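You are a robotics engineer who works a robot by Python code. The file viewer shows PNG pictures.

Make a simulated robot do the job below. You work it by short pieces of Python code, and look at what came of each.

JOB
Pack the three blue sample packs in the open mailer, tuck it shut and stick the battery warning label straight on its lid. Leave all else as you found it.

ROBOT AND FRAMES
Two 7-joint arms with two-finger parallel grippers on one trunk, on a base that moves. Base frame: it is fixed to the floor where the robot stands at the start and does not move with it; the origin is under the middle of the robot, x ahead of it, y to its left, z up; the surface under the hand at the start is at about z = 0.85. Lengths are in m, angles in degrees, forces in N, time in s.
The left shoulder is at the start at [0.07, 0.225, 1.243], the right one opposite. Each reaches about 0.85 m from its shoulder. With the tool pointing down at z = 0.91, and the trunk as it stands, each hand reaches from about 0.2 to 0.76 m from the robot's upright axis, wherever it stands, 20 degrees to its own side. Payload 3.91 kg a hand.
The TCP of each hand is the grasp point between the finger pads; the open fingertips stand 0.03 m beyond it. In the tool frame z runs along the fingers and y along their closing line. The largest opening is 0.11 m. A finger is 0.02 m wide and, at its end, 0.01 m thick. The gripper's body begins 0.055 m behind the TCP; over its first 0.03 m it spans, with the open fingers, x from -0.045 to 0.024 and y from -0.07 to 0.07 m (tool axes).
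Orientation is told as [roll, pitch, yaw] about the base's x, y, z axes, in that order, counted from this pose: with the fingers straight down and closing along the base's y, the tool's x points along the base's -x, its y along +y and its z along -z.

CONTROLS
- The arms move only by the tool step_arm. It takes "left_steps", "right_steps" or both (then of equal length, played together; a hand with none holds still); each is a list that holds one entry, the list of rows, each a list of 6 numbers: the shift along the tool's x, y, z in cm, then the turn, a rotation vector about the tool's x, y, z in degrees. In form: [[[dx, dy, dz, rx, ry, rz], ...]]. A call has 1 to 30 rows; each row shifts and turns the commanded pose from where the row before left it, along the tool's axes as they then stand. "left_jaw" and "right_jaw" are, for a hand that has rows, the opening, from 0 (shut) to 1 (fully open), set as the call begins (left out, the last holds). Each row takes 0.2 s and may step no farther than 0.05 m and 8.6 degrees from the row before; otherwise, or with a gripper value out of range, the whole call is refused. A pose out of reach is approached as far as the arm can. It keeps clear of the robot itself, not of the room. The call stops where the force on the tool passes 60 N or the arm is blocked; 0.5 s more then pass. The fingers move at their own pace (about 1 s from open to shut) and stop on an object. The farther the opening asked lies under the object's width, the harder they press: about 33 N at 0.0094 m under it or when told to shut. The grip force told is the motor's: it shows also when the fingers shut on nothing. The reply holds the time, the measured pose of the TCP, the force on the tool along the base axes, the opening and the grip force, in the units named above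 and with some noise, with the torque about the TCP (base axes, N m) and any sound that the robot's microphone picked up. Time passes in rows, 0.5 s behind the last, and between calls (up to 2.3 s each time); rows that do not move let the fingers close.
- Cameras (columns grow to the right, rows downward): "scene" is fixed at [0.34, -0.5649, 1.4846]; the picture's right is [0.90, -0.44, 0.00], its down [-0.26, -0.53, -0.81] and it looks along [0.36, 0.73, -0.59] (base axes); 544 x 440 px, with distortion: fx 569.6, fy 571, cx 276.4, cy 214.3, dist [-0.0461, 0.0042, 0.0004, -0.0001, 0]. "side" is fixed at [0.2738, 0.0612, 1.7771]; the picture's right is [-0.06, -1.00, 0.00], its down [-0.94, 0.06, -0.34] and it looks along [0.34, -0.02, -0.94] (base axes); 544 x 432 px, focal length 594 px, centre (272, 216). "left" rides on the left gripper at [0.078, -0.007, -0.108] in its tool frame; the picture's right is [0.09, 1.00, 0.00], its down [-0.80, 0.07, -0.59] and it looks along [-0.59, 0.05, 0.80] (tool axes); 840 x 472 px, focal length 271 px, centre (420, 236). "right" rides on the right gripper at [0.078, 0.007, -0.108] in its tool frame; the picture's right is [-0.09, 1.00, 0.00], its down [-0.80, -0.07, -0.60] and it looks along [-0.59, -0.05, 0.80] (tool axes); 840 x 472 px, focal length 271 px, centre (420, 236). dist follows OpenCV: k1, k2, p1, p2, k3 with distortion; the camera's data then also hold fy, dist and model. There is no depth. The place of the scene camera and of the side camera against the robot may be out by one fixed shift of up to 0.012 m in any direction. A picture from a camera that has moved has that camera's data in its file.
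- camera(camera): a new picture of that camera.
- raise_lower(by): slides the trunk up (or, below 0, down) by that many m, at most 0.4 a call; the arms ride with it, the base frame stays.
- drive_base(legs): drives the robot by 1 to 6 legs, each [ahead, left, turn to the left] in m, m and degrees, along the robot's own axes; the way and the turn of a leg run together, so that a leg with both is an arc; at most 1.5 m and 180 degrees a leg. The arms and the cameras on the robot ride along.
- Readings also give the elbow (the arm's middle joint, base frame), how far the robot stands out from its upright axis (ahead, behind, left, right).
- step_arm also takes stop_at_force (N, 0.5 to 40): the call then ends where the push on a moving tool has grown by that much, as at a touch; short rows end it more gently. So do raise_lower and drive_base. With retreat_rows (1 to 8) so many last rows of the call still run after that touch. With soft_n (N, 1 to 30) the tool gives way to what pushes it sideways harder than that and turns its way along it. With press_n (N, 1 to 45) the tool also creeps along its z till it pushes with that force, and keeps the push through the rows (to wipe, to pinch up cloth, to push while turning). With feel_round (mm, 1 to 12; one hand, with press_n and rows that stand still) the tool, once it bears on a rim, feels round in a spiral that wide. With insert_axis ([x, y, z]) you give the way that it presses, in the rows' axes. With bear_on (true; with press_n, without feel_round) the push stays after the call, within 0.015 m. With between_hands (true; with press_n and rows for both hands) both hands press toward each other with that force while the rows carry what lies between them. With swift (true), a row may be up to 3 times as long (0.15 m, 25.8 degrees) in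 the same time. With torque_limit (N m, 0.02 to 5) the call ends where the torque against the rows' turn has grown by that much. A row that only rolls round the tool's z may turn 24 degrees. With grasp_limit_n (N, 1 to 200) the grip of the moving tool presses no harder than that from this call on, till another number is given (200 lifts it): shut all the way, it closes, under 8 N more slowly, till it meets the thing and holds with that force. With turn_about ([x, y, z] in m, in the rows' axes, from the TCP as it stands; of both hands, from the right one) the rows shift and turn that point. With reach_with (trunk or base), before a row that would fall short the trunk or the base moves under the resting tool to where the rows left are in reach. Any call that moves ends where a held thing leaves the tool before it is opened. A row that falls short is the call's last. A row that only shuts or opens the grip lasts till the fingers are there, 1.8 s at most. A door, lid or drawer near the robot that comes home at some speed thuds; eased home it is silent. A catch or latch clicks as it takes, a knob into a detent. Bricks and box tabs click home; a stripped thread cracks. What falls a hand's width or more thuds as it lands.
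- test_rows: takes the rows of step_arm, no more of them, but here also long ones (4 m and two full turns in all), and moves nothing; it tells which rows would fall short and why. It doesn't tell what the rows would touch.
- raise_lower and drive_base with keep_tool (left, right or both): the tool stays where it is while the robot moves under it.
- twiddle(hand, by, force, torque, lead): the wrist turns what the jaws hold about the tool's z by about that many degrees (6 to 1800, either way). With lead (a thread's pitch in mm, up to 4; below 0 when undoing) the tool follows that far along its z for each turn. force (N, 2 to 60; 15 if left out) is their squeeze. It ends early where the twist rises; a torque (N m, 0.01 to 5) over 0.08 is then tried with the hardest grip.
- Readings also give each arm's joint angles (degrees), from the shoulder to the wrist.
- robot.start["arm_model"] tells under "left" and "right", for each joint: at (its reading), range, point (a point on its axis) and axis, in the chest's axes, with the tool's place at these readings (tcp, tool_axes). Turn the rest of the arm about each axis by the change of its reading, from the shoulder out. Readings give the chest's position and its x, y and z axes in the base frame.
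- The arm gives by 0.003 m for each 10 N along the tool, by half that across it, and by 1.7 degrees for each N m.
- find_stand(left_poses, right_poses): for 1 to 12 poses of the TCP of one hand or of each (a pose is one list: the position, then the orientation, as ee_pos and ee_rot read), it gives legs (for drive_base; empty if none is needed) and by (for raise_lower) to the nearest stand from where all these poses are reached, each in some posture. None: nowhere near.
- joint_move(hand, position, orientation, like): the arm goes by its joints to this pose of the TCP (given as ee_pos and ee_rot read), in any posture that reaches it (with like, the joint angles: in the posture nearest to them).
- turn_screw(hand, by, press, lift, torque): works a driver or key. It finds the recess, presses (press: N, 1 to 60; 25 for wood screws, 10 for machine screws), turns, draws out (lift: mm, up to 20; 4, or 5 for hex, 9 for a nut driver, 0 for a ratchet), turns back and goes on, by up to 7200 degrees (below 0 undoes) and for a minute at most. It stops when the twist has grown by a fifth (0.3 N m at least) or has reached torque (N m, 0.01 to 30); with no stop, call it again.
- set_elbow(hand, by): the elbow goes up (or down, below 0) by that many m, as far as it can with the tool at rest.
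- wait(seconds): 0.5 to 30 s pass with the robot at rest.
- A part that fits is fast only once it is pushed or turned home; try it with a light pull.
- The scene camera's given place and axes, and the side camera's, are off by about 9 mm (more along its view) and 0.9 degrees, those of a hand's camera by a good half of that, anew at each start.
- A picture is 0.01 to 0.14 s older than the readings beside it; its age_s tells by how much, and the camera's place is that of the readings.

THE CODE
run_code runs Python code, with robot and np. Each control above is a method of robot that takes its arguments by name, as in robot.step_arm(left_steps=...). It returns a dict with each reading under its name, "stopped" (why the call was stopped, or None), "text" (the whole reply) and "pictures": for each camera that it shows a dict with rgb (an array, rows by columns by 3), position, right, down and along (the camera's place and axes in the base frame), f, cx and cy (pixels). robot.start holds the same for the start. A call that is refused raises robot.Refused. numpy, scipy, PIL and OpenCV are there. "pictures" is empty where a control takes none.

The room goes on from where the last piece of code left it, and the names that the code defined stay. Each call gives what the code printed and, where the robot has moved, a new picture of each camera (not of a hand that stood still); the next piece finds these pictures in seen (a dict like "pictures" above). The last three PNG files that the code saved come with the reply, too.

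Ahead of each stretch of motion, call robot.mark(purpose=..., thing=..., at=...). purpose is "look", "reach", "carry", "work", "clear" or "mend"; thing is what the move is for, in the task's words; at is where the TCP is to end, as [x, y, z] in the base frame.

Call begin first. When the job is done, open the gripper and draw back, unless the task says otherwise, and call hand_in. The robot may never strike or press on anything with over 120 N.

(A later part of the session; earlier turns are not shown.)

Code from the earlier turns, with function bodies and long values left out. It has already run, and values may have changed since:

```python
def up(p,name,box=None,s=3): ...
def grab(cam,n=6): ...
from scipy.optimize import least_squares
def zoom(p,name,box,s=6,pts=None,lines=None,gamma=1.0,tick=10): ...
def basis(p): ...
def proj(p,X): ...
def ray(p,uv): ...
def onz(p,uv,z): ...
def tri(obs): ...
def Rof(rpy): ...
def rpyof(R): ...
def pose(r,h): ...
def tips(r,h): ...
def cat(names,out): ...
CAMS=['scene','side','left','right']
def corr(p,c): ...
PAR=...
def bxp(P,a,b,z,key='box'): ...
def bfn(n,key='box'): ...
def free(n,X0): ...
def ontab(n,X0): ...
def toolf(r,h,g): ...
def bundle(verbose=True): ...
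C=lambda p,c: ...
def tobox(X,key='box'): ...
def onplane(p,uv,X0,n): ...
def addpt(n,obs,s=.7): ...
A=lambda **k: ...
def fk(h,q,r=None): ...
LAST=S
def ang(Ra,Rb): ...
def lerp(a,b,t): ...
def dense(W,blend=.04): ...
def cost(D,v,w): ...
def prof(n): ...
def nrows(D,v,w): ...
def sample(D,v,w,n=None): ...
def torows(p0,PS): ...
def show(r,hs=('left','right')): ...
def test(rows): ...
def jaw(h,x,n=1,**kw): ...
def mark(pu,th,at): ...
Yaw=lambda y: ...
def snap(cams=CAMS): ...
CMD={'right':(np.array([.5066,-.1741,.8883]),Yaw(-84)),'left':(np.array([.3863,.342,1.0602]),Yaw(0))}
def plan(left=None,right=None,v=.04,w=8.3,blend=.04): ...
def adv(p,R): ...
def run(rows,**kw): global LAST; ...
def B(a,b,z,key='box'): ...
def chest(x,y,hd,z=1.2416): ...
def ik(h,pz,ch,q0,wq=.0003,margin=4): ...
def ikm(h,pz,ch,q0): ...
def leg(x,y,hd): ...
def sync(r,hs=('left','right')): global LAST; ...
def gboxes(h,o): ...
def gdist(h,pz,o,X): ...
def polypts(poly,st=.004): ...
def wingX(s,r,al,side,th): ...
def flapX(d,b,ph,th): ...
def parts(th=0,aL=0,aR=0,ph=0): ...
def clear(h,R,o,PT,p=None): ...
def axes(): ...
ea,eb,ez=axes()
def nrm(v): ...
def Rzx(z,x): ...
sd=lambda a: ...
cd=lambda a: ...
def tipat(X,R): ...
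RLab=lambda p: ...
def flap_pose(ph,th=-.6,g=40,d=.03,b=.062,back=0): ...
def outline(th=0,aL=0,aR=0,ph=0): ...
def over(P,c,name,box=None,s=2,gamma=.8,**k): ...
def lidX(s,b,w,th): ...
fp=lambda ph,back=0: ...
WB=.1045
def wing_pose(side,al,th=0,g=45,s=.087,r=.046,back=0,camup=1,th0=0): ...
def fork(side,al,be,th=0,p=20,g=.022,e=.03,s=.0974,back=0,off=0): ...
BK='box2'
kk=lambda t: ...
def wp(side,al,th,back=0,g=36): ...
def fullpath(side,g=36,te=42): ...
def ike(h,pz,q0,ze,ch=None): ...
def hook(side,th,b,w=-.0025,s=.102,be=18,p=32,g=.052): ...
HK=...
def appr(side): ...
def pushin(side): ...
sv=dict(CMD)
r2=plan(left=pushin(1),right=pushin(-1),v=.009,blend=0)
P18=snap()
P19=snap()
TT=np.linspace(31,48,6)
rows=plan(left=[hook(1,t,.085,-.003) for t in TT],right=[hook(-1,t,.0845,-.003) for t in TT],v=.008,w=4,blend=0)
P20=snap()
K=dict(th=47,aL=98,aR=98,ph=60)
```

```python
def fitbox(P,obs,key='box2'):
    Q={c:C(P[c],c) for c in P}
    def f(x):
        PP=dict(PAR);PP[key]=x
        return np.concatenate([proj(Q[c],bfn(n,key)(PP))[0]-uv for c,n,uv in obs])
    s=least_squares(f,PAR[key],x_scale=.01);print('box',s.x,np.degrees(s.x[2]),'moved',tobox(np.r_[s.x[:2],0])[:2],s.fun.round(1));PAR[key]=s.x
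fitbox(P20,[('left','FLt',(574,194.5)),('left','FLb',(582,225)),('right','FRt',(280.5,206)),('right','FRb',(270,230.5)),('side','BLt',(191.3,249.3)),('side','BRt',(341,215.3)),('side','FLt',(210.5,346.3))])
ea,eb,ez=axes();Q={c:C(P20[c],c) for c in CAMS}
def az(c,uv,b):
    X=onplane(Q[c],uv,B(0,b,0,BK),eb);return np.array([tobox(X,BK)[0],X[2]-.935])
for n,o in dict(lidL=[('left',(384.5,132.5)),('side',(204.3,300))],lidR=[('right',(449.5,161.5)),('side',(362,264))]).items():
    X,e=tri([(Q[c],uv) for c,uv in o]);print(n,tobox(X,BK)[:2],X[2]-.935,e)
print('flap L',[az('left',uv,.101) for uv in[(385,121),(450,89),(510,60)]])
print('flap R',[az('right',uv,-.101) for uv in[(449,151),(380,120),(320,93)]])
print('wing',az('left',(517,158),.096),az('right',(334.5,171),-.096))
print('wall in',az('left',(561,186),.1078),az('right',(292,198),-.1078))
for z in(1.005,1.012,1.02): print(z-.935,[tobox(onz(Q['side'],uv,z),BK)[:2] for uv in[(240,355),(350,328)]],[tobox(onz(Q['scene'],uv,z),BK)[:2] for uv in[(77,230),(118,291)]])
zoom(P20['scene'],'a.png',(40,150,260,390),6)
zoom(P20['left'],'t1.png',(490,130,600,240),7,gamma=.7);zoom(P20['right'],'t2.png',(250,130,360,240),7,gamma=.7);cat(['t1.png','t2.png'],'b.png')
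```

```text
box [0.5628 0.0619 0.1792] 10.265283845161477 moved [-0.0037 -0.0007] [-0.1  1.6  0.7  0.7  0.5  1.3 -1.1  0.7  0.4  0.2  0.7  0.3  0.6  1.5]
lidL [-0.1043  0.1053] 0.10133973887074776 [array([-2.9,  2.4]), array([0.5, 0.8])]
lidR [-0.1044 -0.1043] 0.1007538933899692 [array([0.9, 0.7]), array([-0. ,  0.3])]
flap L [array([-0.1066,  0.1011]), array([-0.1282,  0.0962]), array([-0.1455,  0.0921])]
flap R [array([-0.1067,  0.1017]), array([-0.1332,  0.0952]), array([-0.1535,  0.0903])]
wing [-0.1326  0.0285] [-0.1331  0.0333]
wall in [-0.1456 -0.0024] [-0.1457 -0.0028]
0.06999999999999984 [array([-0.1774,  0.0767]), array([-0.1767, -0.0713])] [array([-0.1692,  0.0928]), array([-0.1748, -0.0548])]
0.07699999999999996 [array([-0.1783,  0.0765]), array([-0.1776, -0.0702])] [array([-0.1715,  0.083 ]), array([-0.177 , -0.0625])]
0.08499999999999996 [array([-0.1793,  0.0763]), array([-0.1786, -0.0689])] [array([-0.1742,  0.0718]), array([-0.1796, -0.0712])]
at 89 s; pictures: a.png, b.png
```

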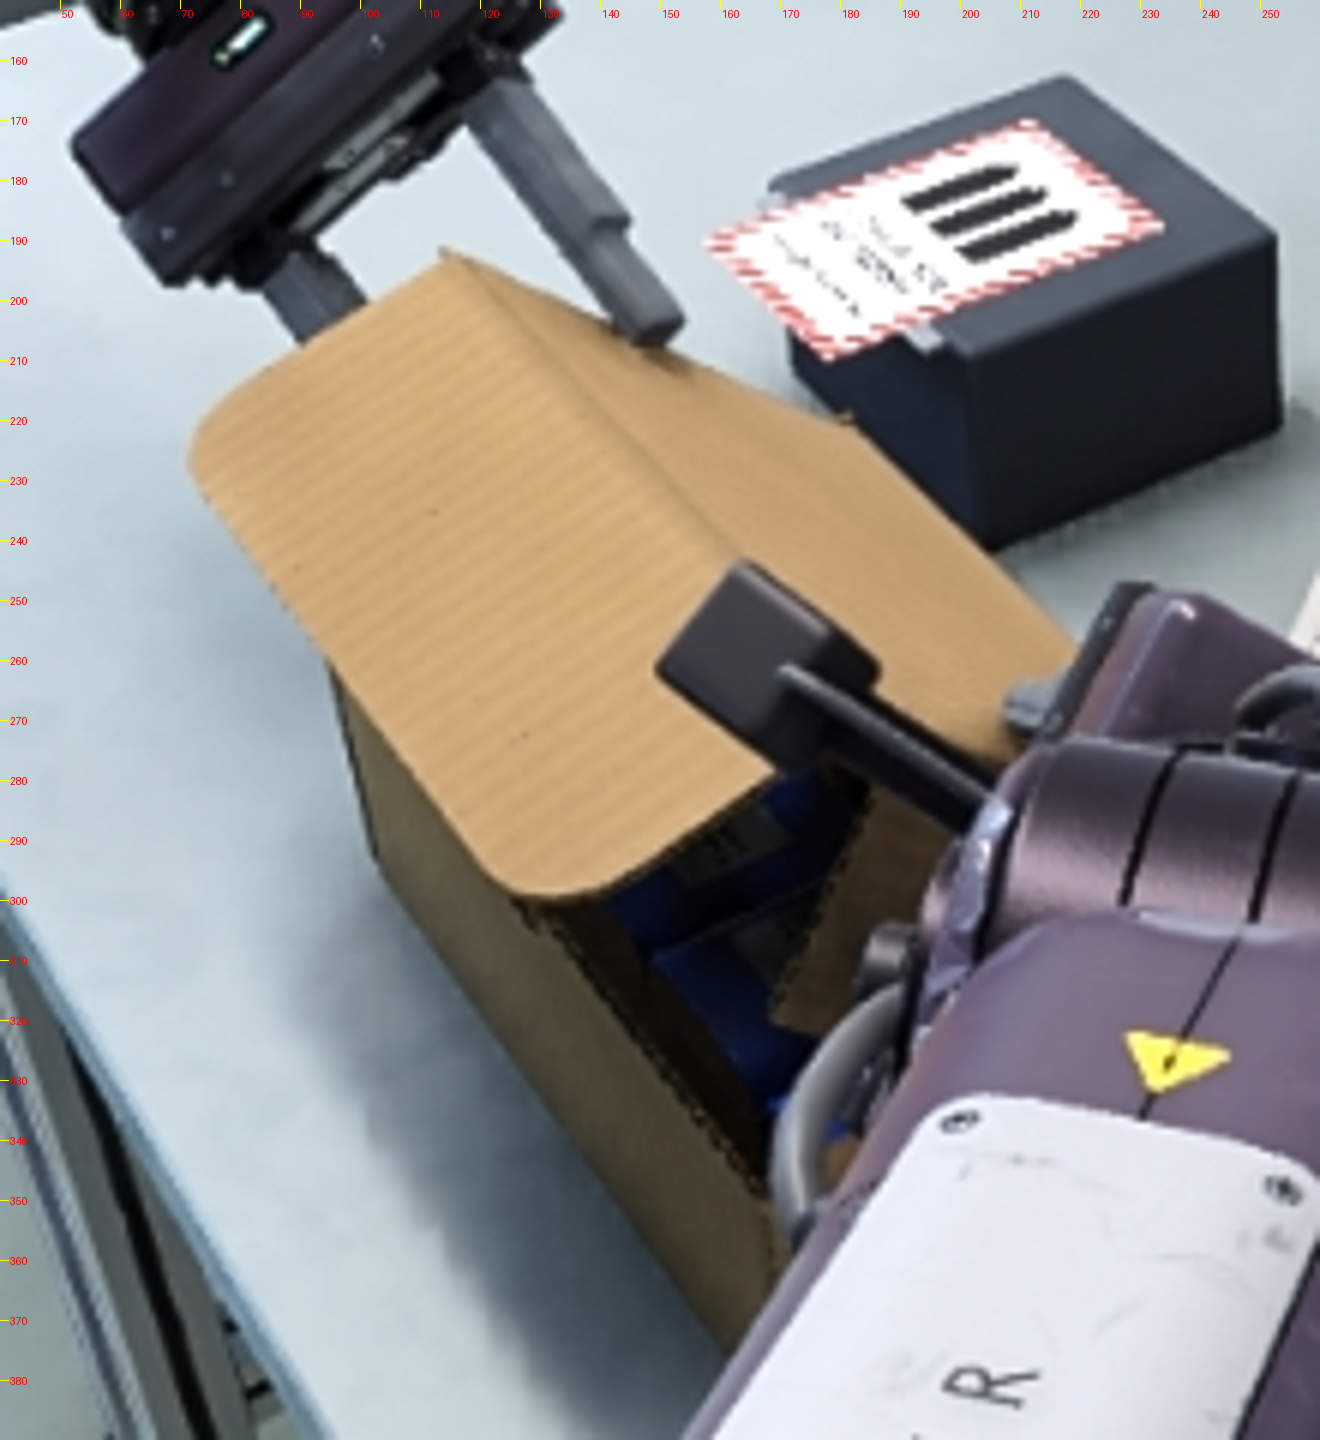

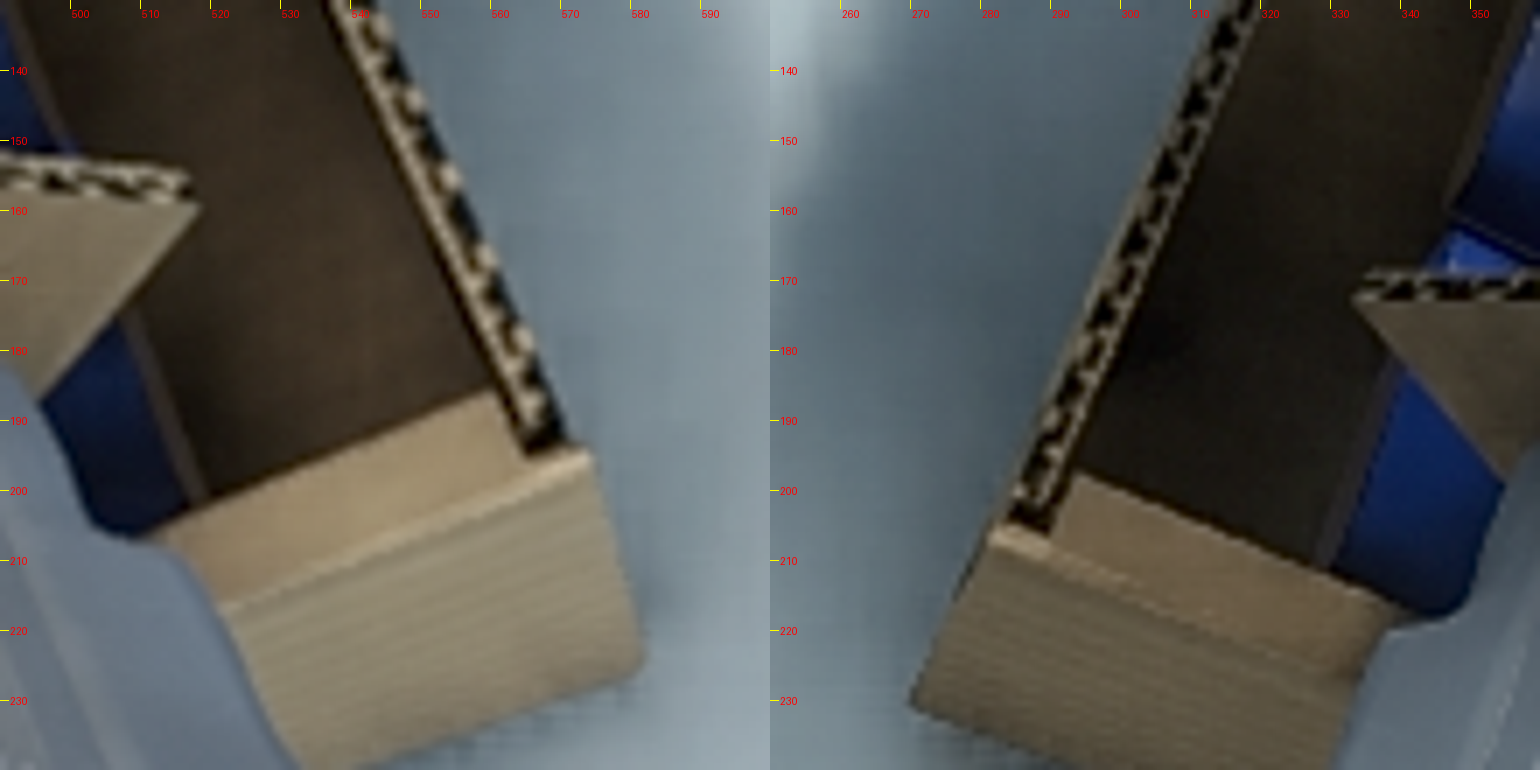

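```python
LL=.146;FL=.0767
FP=polypts(np.array([(0,-.101),(.055,-.101),(.07,-.095),(FL,-.08),(FL,.08),(.07,.095),(.055,.101),(0,.101)]))
def touch(X,n,R,hy=.0095,gap=0):
    cs=np.array([[sx*.01,sy*hy,.03] for sx in(-1,1) for sy in(-1,1)]);d=(cs@R.T)@n
    w=np.exp(-(d-d.min())/.0008);c=(w/w.sum())@cs
    p=X-R@c;p=p+n*(gap-((p+cs@R.T-X)@n).min())
    return (p,R)
RLp=Rzx((-eb*cd(10)+ea*sd(10))*cd(50)-ez*sd(50),ez)
def lidpush(th,gap=0,s=.118,b=.03): return touch(lidX(s,b,-.0015,th),nrm(lidX(0,0,-1,th)-lidX(0,0,0,th)),RLp,gap=gap)
RGp=Rzx((ea*cd(35)+eb*sd(35))*cd(14)-ez*sd(14),ez)
def flappush(ph,th,gap=0,d=.051,b=0.0):
    n=nrm(flapX(1,0,ph-90,th)-flapX(0,0,ph,th));return touch(flapX(d,b,ph,th)+.0015*n,n,RGp,gap=gap)
for h,SS in(('left',[lidpush(t) for t in(46,60,75,90)]),('right',[flappush(58,46,.02),flappush(85,46),flappush(111,50),flappush(111,63)])):
    q=np.array(LAST[h+'_joint angles'])
    for pz in SS:
        q,e,m=ikm(h,pz,LAST,q);print(h,q.round(0),round(e,4),round(m))
p,R=CMD['left']
out=(p+eb*.04+ez*.012,lerp(CMD['left'],lidpush(46),.1)[1])
rows=plan(left=[(p+eb*.012+ez*.003+ea*.002,R),out],v=.02,blend=.005)
sv=dict(CMD);CMD['left']=out
hi=lidpush(46,.0,b=.12);hi=(hi[0]+ez*.035,lerp(out,hi,.7)[1])
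rows2=plan(left=[hi,lidpush(46,.022,b=.04),lidpush(46,.006)],v=.025,blend=.015)
CMD['left']=adv(out,rows2['left']);rows2['left']+=plan(left=[lidpush(46.7)],v=.006)['left']+[[0]*6]*3
CMD.update(sv)
PT=parts(45.7,92,92,58)
clear('left',rows['left'][1:],.052,PT,adv(CMD['left'],rows['left'][:1]));clear('left',rows2['left'][:5],.052,PT,out);clear('left',rows2['left'][:-6],.0,PT,out)
test({'left':rows['left']+rows2['left']});print(len(rows2['left']))
```

```text
left [ 104.   46. -107.  103.  -42.   21. -104.] 0.0 40
left [ 102.   48. -108.  107.  -40.   18. -104.] 0.0 37
left [  99.   49. -110.  108.  -37.   15. -106.] 0.0 36
left [  96.   49. -112.  110.  -34.   11. -108.] 0.0 34
right [  65.   49. -112.  140.   47.  -48. -140.] 0.0 4
right [  76.   43. -128.  133.   55.  -45. -133.] 0.0 11
right [  74.   42. -129.  128.   53.  -42. -129.] 0.0 16
right [  68.   39. -131.  122.   60.  -38. -133.] 0.0 16
left {'lid': (0.0085, 'f-', 0), 'wL': (0.0083, 'f-', 0), 'wR': (0.2105, 'f-', 0), 'flap': (0.0431, 'f-', 0), 'rim': (0.0331, 'f+', 0)}
left {'lid': (0.0113, 'f+', 4), 'wL': (0.0122, 'f+', 4), 'wR': (0.2003, 'f+', 4), 'flap': (0.012, 'f+', 4), 'rim': (0.0532, 'f+', 0)}
left {'lid': (0.007, 'f+', 9), 'wL': (0.0167, 'f+', 2), 'wR': (0.1206, 'f+', 9), 'flap': (0.0171, 'F+', 9), 'rim': (0.0617, 'f+', 0)}
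20 rows: every row is in reach
16
at 89 s; pictures: scene, side
```

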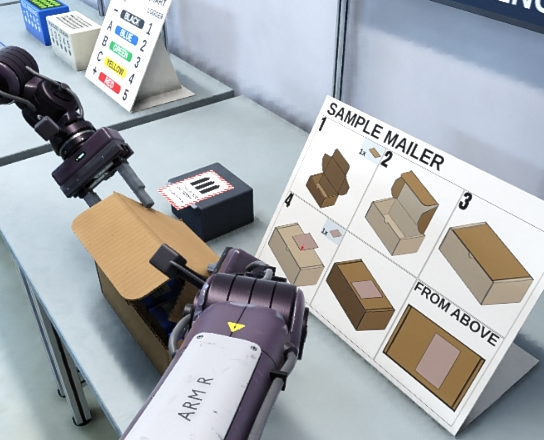

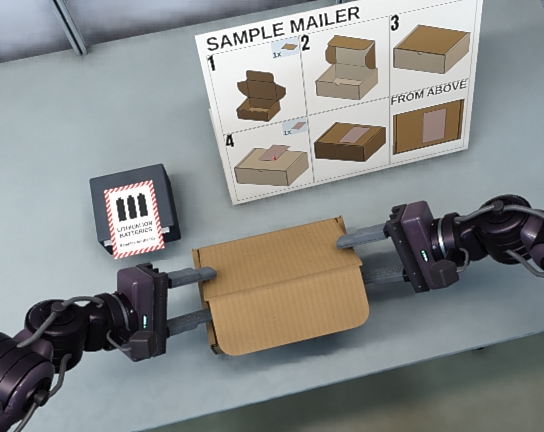

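```python
mark('reach','mailer lid',lidpush(46.7)[0])
r=run(rows)
P21=snap();S21=LAST
K=dict(th=45.7,aL=90,aR=98,ph=58)
over(P21,'left','a.png',(250,0,700,300),3,**K);over(P21,'side','c.png',(100,150,420,390),4,**K)
```

```text
t 89.9 stopped None {"left joints allow a turn about the tool's z of": [10.0, -340.0]}
  left [0.448, 0.207, 1.009] [-42.6, 36.7, 55.8] F [0.0, -0.9, -0.3] T [-0.01, 0.02, -0.04] open 0.0521 0.0 q [101.7, 68.4, -117.4, 105.7, -27.3, 32.2, -160.3] el [0.0828, 0.4718, 1.2584]
at 90 s; pictures: scene, left, side, a.png, c.png
```

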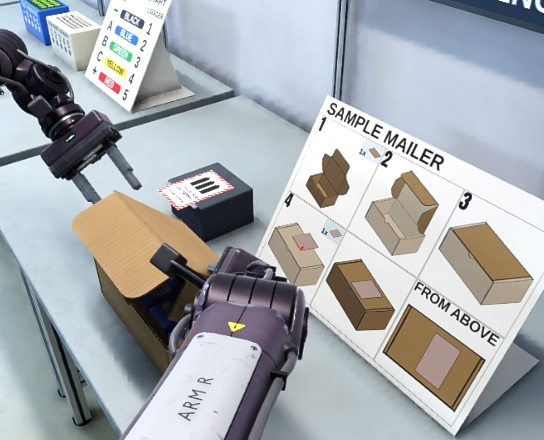

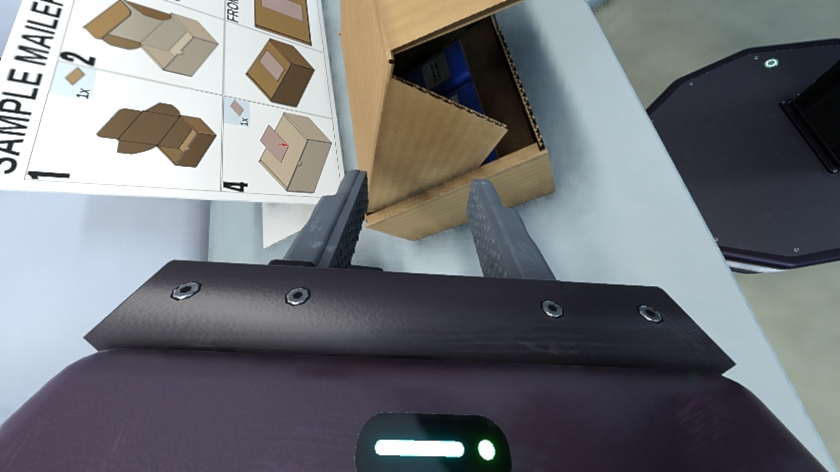

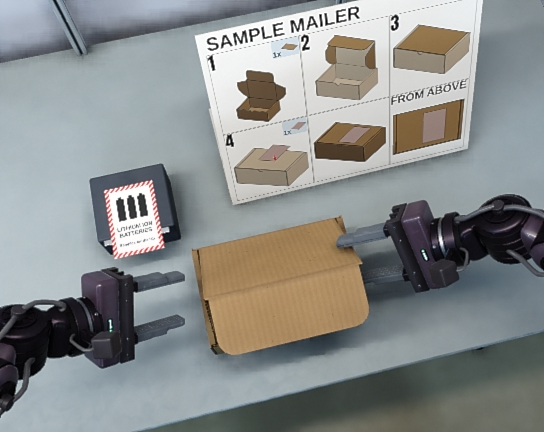

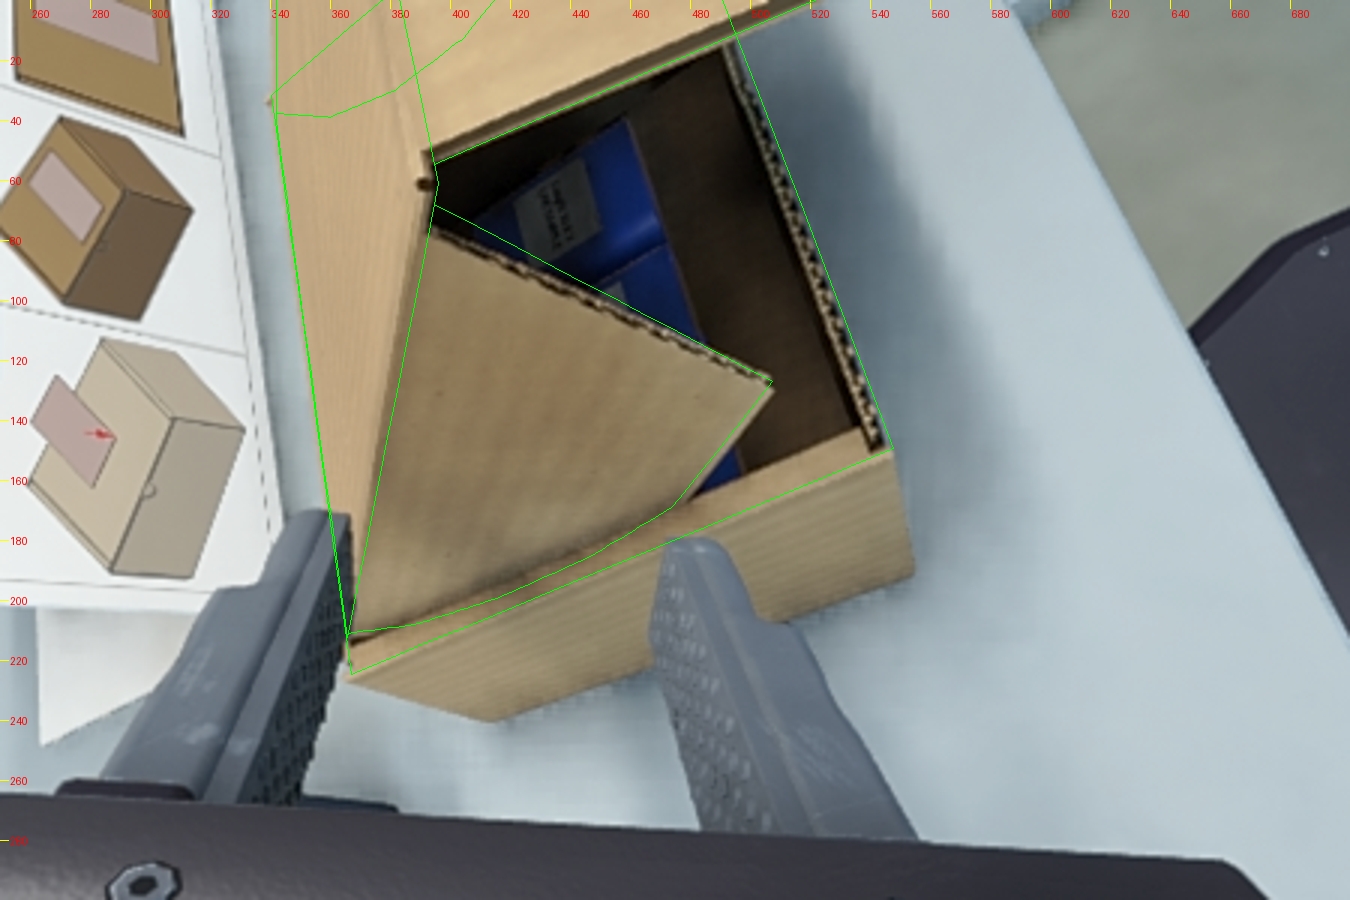

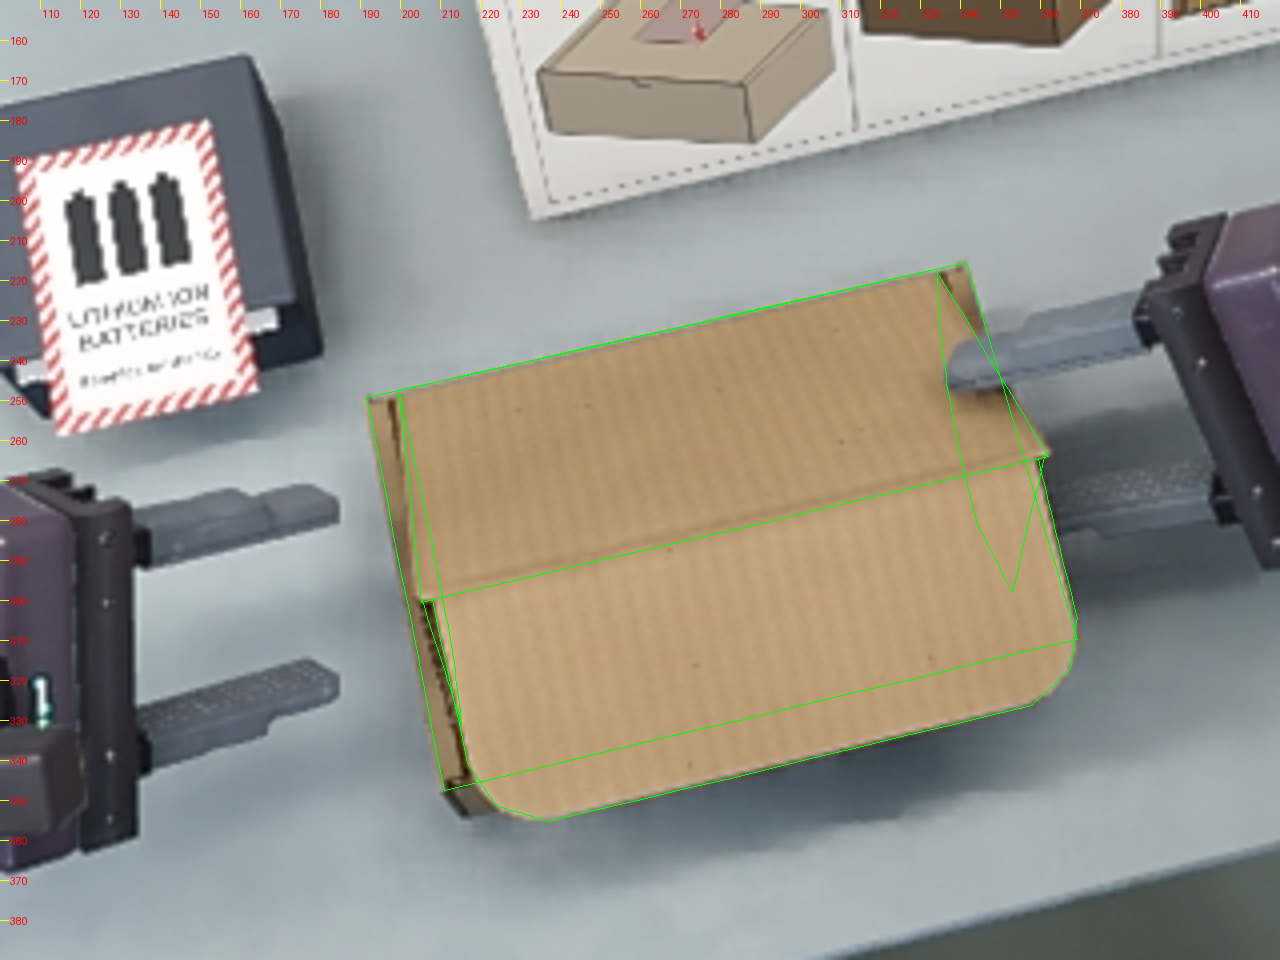

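```python
r=run(rows2,left_jaw=0.)
RGp=Rzx((ea*cd(48)+eb*sd(48))*cd(14)-ez*sd(14),ez)
fpush=lambda ph,th,gap=0:flappush(ph,th,gap,b=-.012)
mark('reach','mailer tuck flap',fpush(58,46.5)[0])
p,R=CMD['right']
outR=(p-eb*.042+ez*.012,R)
r=run(plan(right=[(p-eb*.012+ez*.003+ea*.002,R),outR],v=.02,blend=.005))
show(r,['left'])
P22=snap();S22=LAST
K=dict(th=46.7,aL=90,aR=90,ph=58)
over(P22,'right','a.png',(150,0,600,300),3,**K);over(P22,'side','c.png',(100,150,420,390),4,**K)
hi=flappush(58,46.5,.0,b=-.13,d=.03);hi=(hi[0]+ez*.022,lerp(outR,hi,.55)[1])
rows2=plan(right=[hi,flappush(58,46.5,.022,b=-.03),fpush(58,46.5,.003)],v=.025,blend=.015)
PT=parts(46.5,90,90,58)
clear('right',rows2['right'][:4],.052,PT);clear('right',rows2['right'][:-3],.0,PT);test(rows2)
```

```text
t 93.1 stopped None {'left_mean force': [1.46, 0.09, 2.51], 'right_mean force': [-0.35, -1.58, -0.63], "left joints allow a turn about the tool's z of": [80.0, -290.0]}
  left [0.4793, 0.0901, 1.0459] [-0.1, 40.1, 110.2] F [2.3, -0.4, 3.0] T [-0.02, -0.02, 0.03] open 0.0 18.4 q [103.7, 46.7, -106.7, 104.5, -41.9, 20.4, -103.6] el [0.182, 0.42, 1.2894]
t 95.0 stopped None {"right joints allow a turn about the tool's z of": [340.0, -10.0]}
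  right [0.5059, -0.1119, 1.0119] [46.6, 34.5, -29.7] F [-0.3, -0.4, 0.3] T [-0.02, -0.01, 0.01] open 0.0513 0.1 q [96.8, 68.3, -112.2, 107.2, -26.7, 30.1, -163.8] el [0.2667, -0.5065, 1.2534]
t 95.0 stopped None {"right joints allow a turn about the tool's z of": [340.0, -10.0]}
  left [0.4791, 0.09, 1.0456] [-0.1, 40.1, 110.2] F [0.8, 0.3, 1.9] T [-0.05, -0.03, 0.01] open 0.0 17.8 q [103.6, 46.6, -106.7, 104.5, -41.9, 20.4, -103.6] el [0.182, 0.42, 1.2894]
right {'lid': (0.0242, 'f+', 2), 'wL': (0.2252, 'f-', 3), 'wR': (0.0239, 'f+', 2), 'flap': (0.0159, 'f-', 3), 'rim': (0.0509, 'f-', 0)}
right {'lid': (0.0195, 'f+', 2), 'wL': (0.1564, 'f-', 8), 'wR': (0.0194, 'f+', 2), 'flap': (0.0215, 'f-', 3), 'rim': (0.0606, 'f-', 0)}
12 rows: every row is in reach
at 95 s; pictures: scene, right, left, side, a.png, c.png
```

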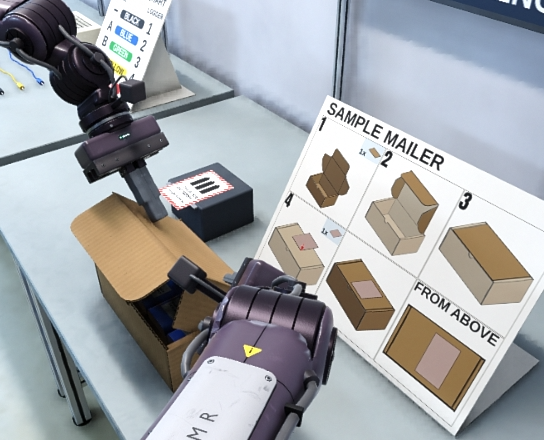

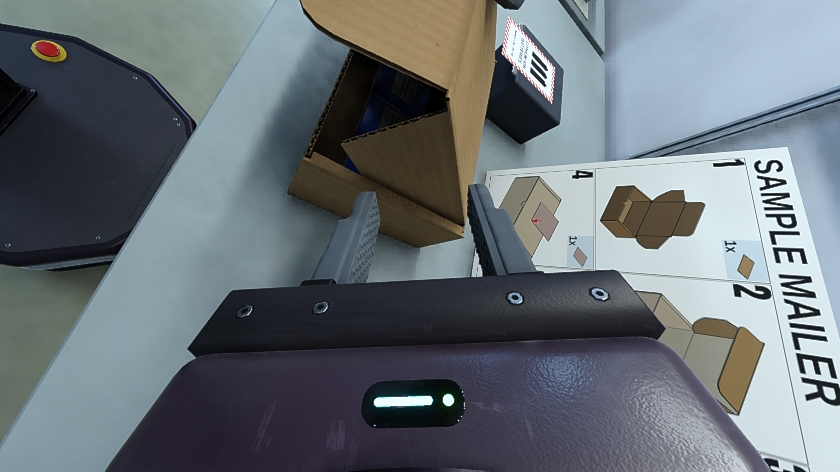

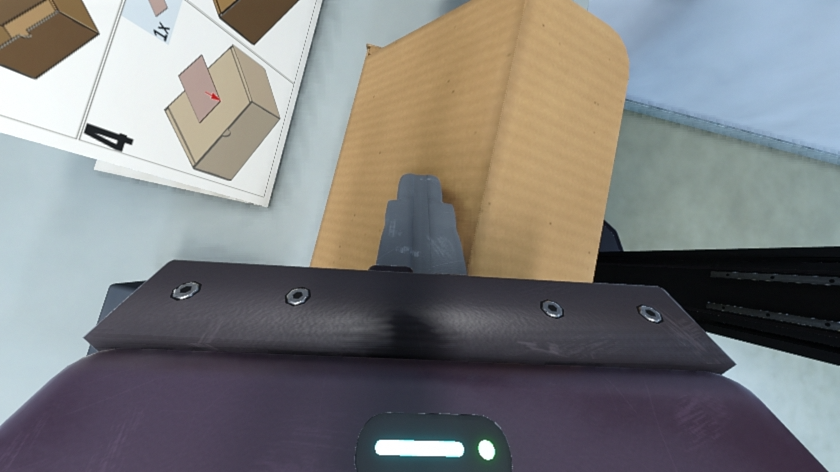

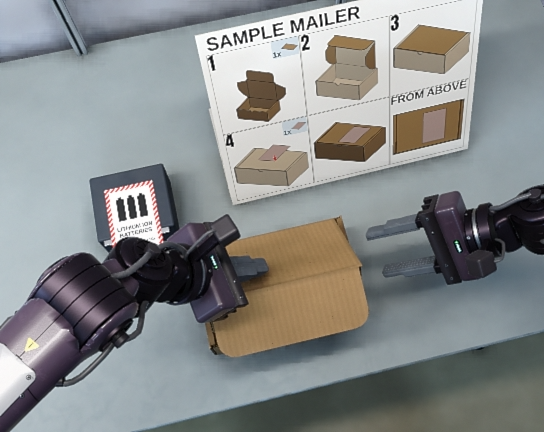

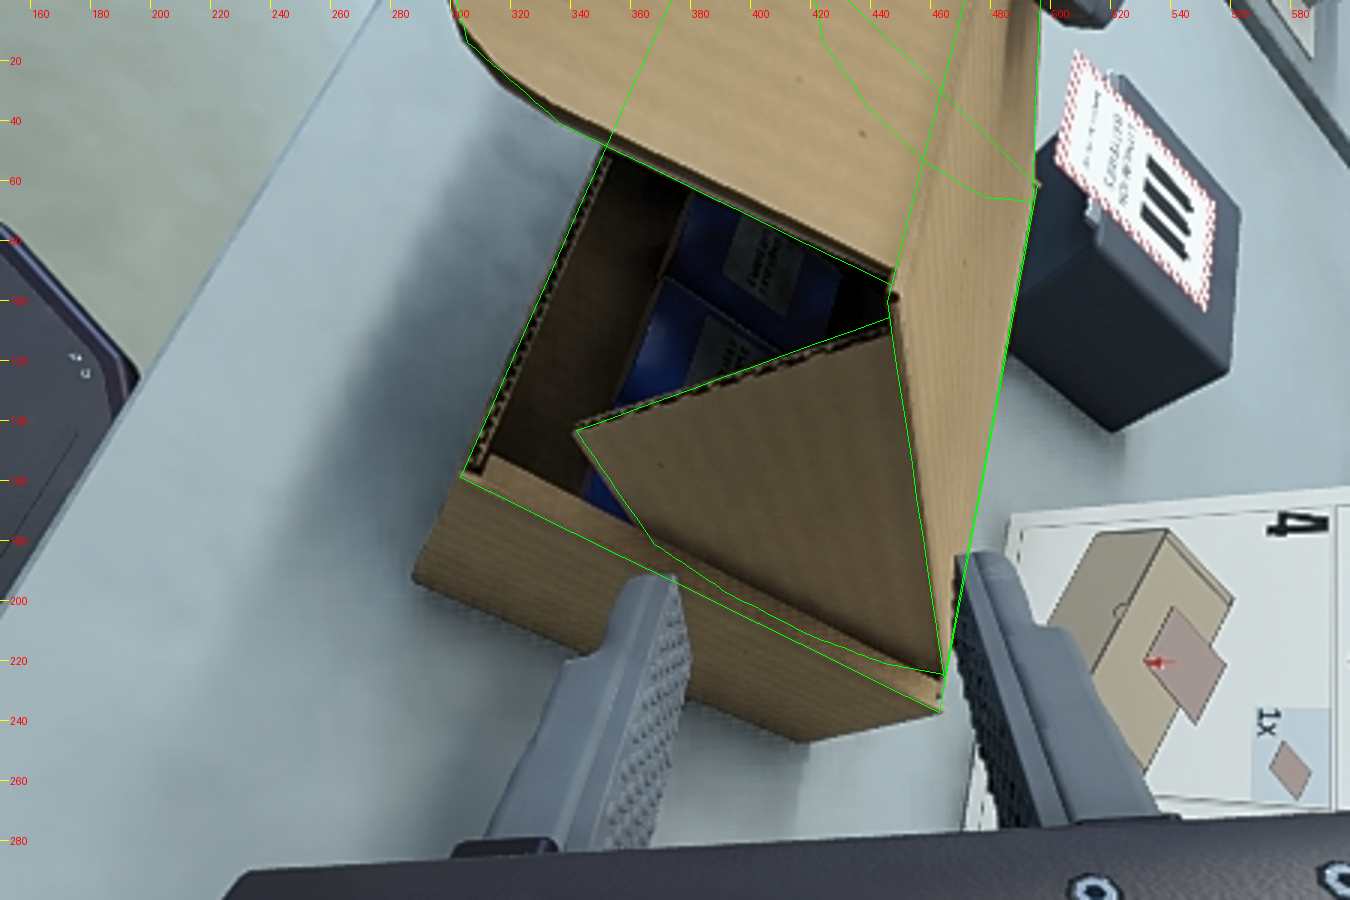

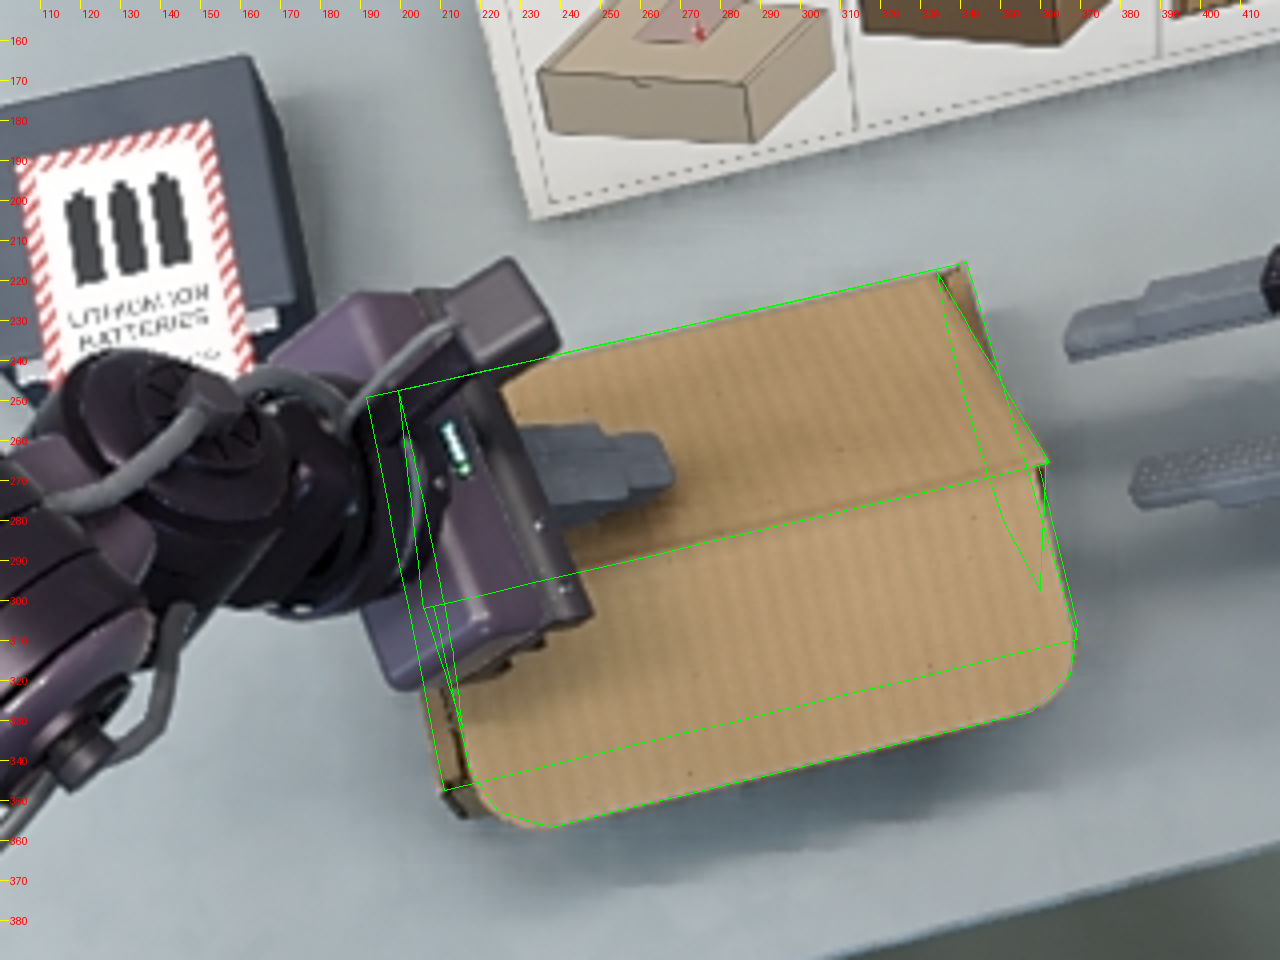

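```python
r=run(rows2,right_jaw=0.)
mark('work','mailer tuck flap',fpush(111,55)[0])
seq=[(ph,46.7) for ph in(61,66,72,78,84,90,96)]+[(101,47.5),(105,49),(108,51),(110,53),(111,54.3),(111,55)]
rows={'left':torows(CMD['left'],[lidpush(t) for ph,t in seq])+[[0]*6]*3,'right':torows(CMD['right'],[fpush(ph,t) for ph,t in seq])+[[0]*6]*3}
if 'every row' in test(rows): r=run(rows)
P23=snap();S23=LAST
K=dict(th=55,aL=90,aR=90,ph=111)
over(P23,'right','a.png',**K);over(P23,'scene','b.png',(60,170,300,410),5,**K);over(P23,'side','c.png',(170,190,400,390),6,**K)
```

```text
t 97.9 stopped None {"right joints allow a turn about the tool's z of": [300.0, -50.0]}
  right [0.3889, 0.0065, 1.0408] [0.3, 75.9, -121.8] F [-0.6, -0.5, -0.7] T [-0.01, -0.02, 0.0] open 0.0003 25.9 q [75.2, 62.4, -117.8, 138.8, 25.7, -27.0, -122.2] el [0.2831, -0.4879, 1.1963]
16 rows: every row is in reach
t 101.2 stopped None {'left_mean force': [0.97, -0.37, 0.71], 'right_mean force': [-2.33, -1.54, 2.1], "left joints allow a turn about the tool's z of": [80.0, -290.0], "right joints allow a turn about the tool's z of": [300.0, -50.0]}
  left [0.4681, 0.0874, 1.032] [-0.1, 40.2, 110.2] F [0.4, -1.1, 0.9] T [0.02, -0.01, -0.03] open 0.0 18.5 q [102.2, 47.7, -107.2, 106.6, -40.9, 18.4, -103.9] el [0.1759, 0.4226, 1.2827]
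  right [0.4114, 0.0087, 0.9821] [0.5, 76.0, -121.6] F [-1.7, -1.7, 2.3] T [0.0, 0.05, -0.01] open 0.0003 25.4 q [68.7, 56.8, -118.6, 127.9, 31.1, -20.8, -124.5] el [0.2962, -0.4706, 1.1715]
at 101 s; pictures: scene, right, left, side, a.png, b.png, c.png
```

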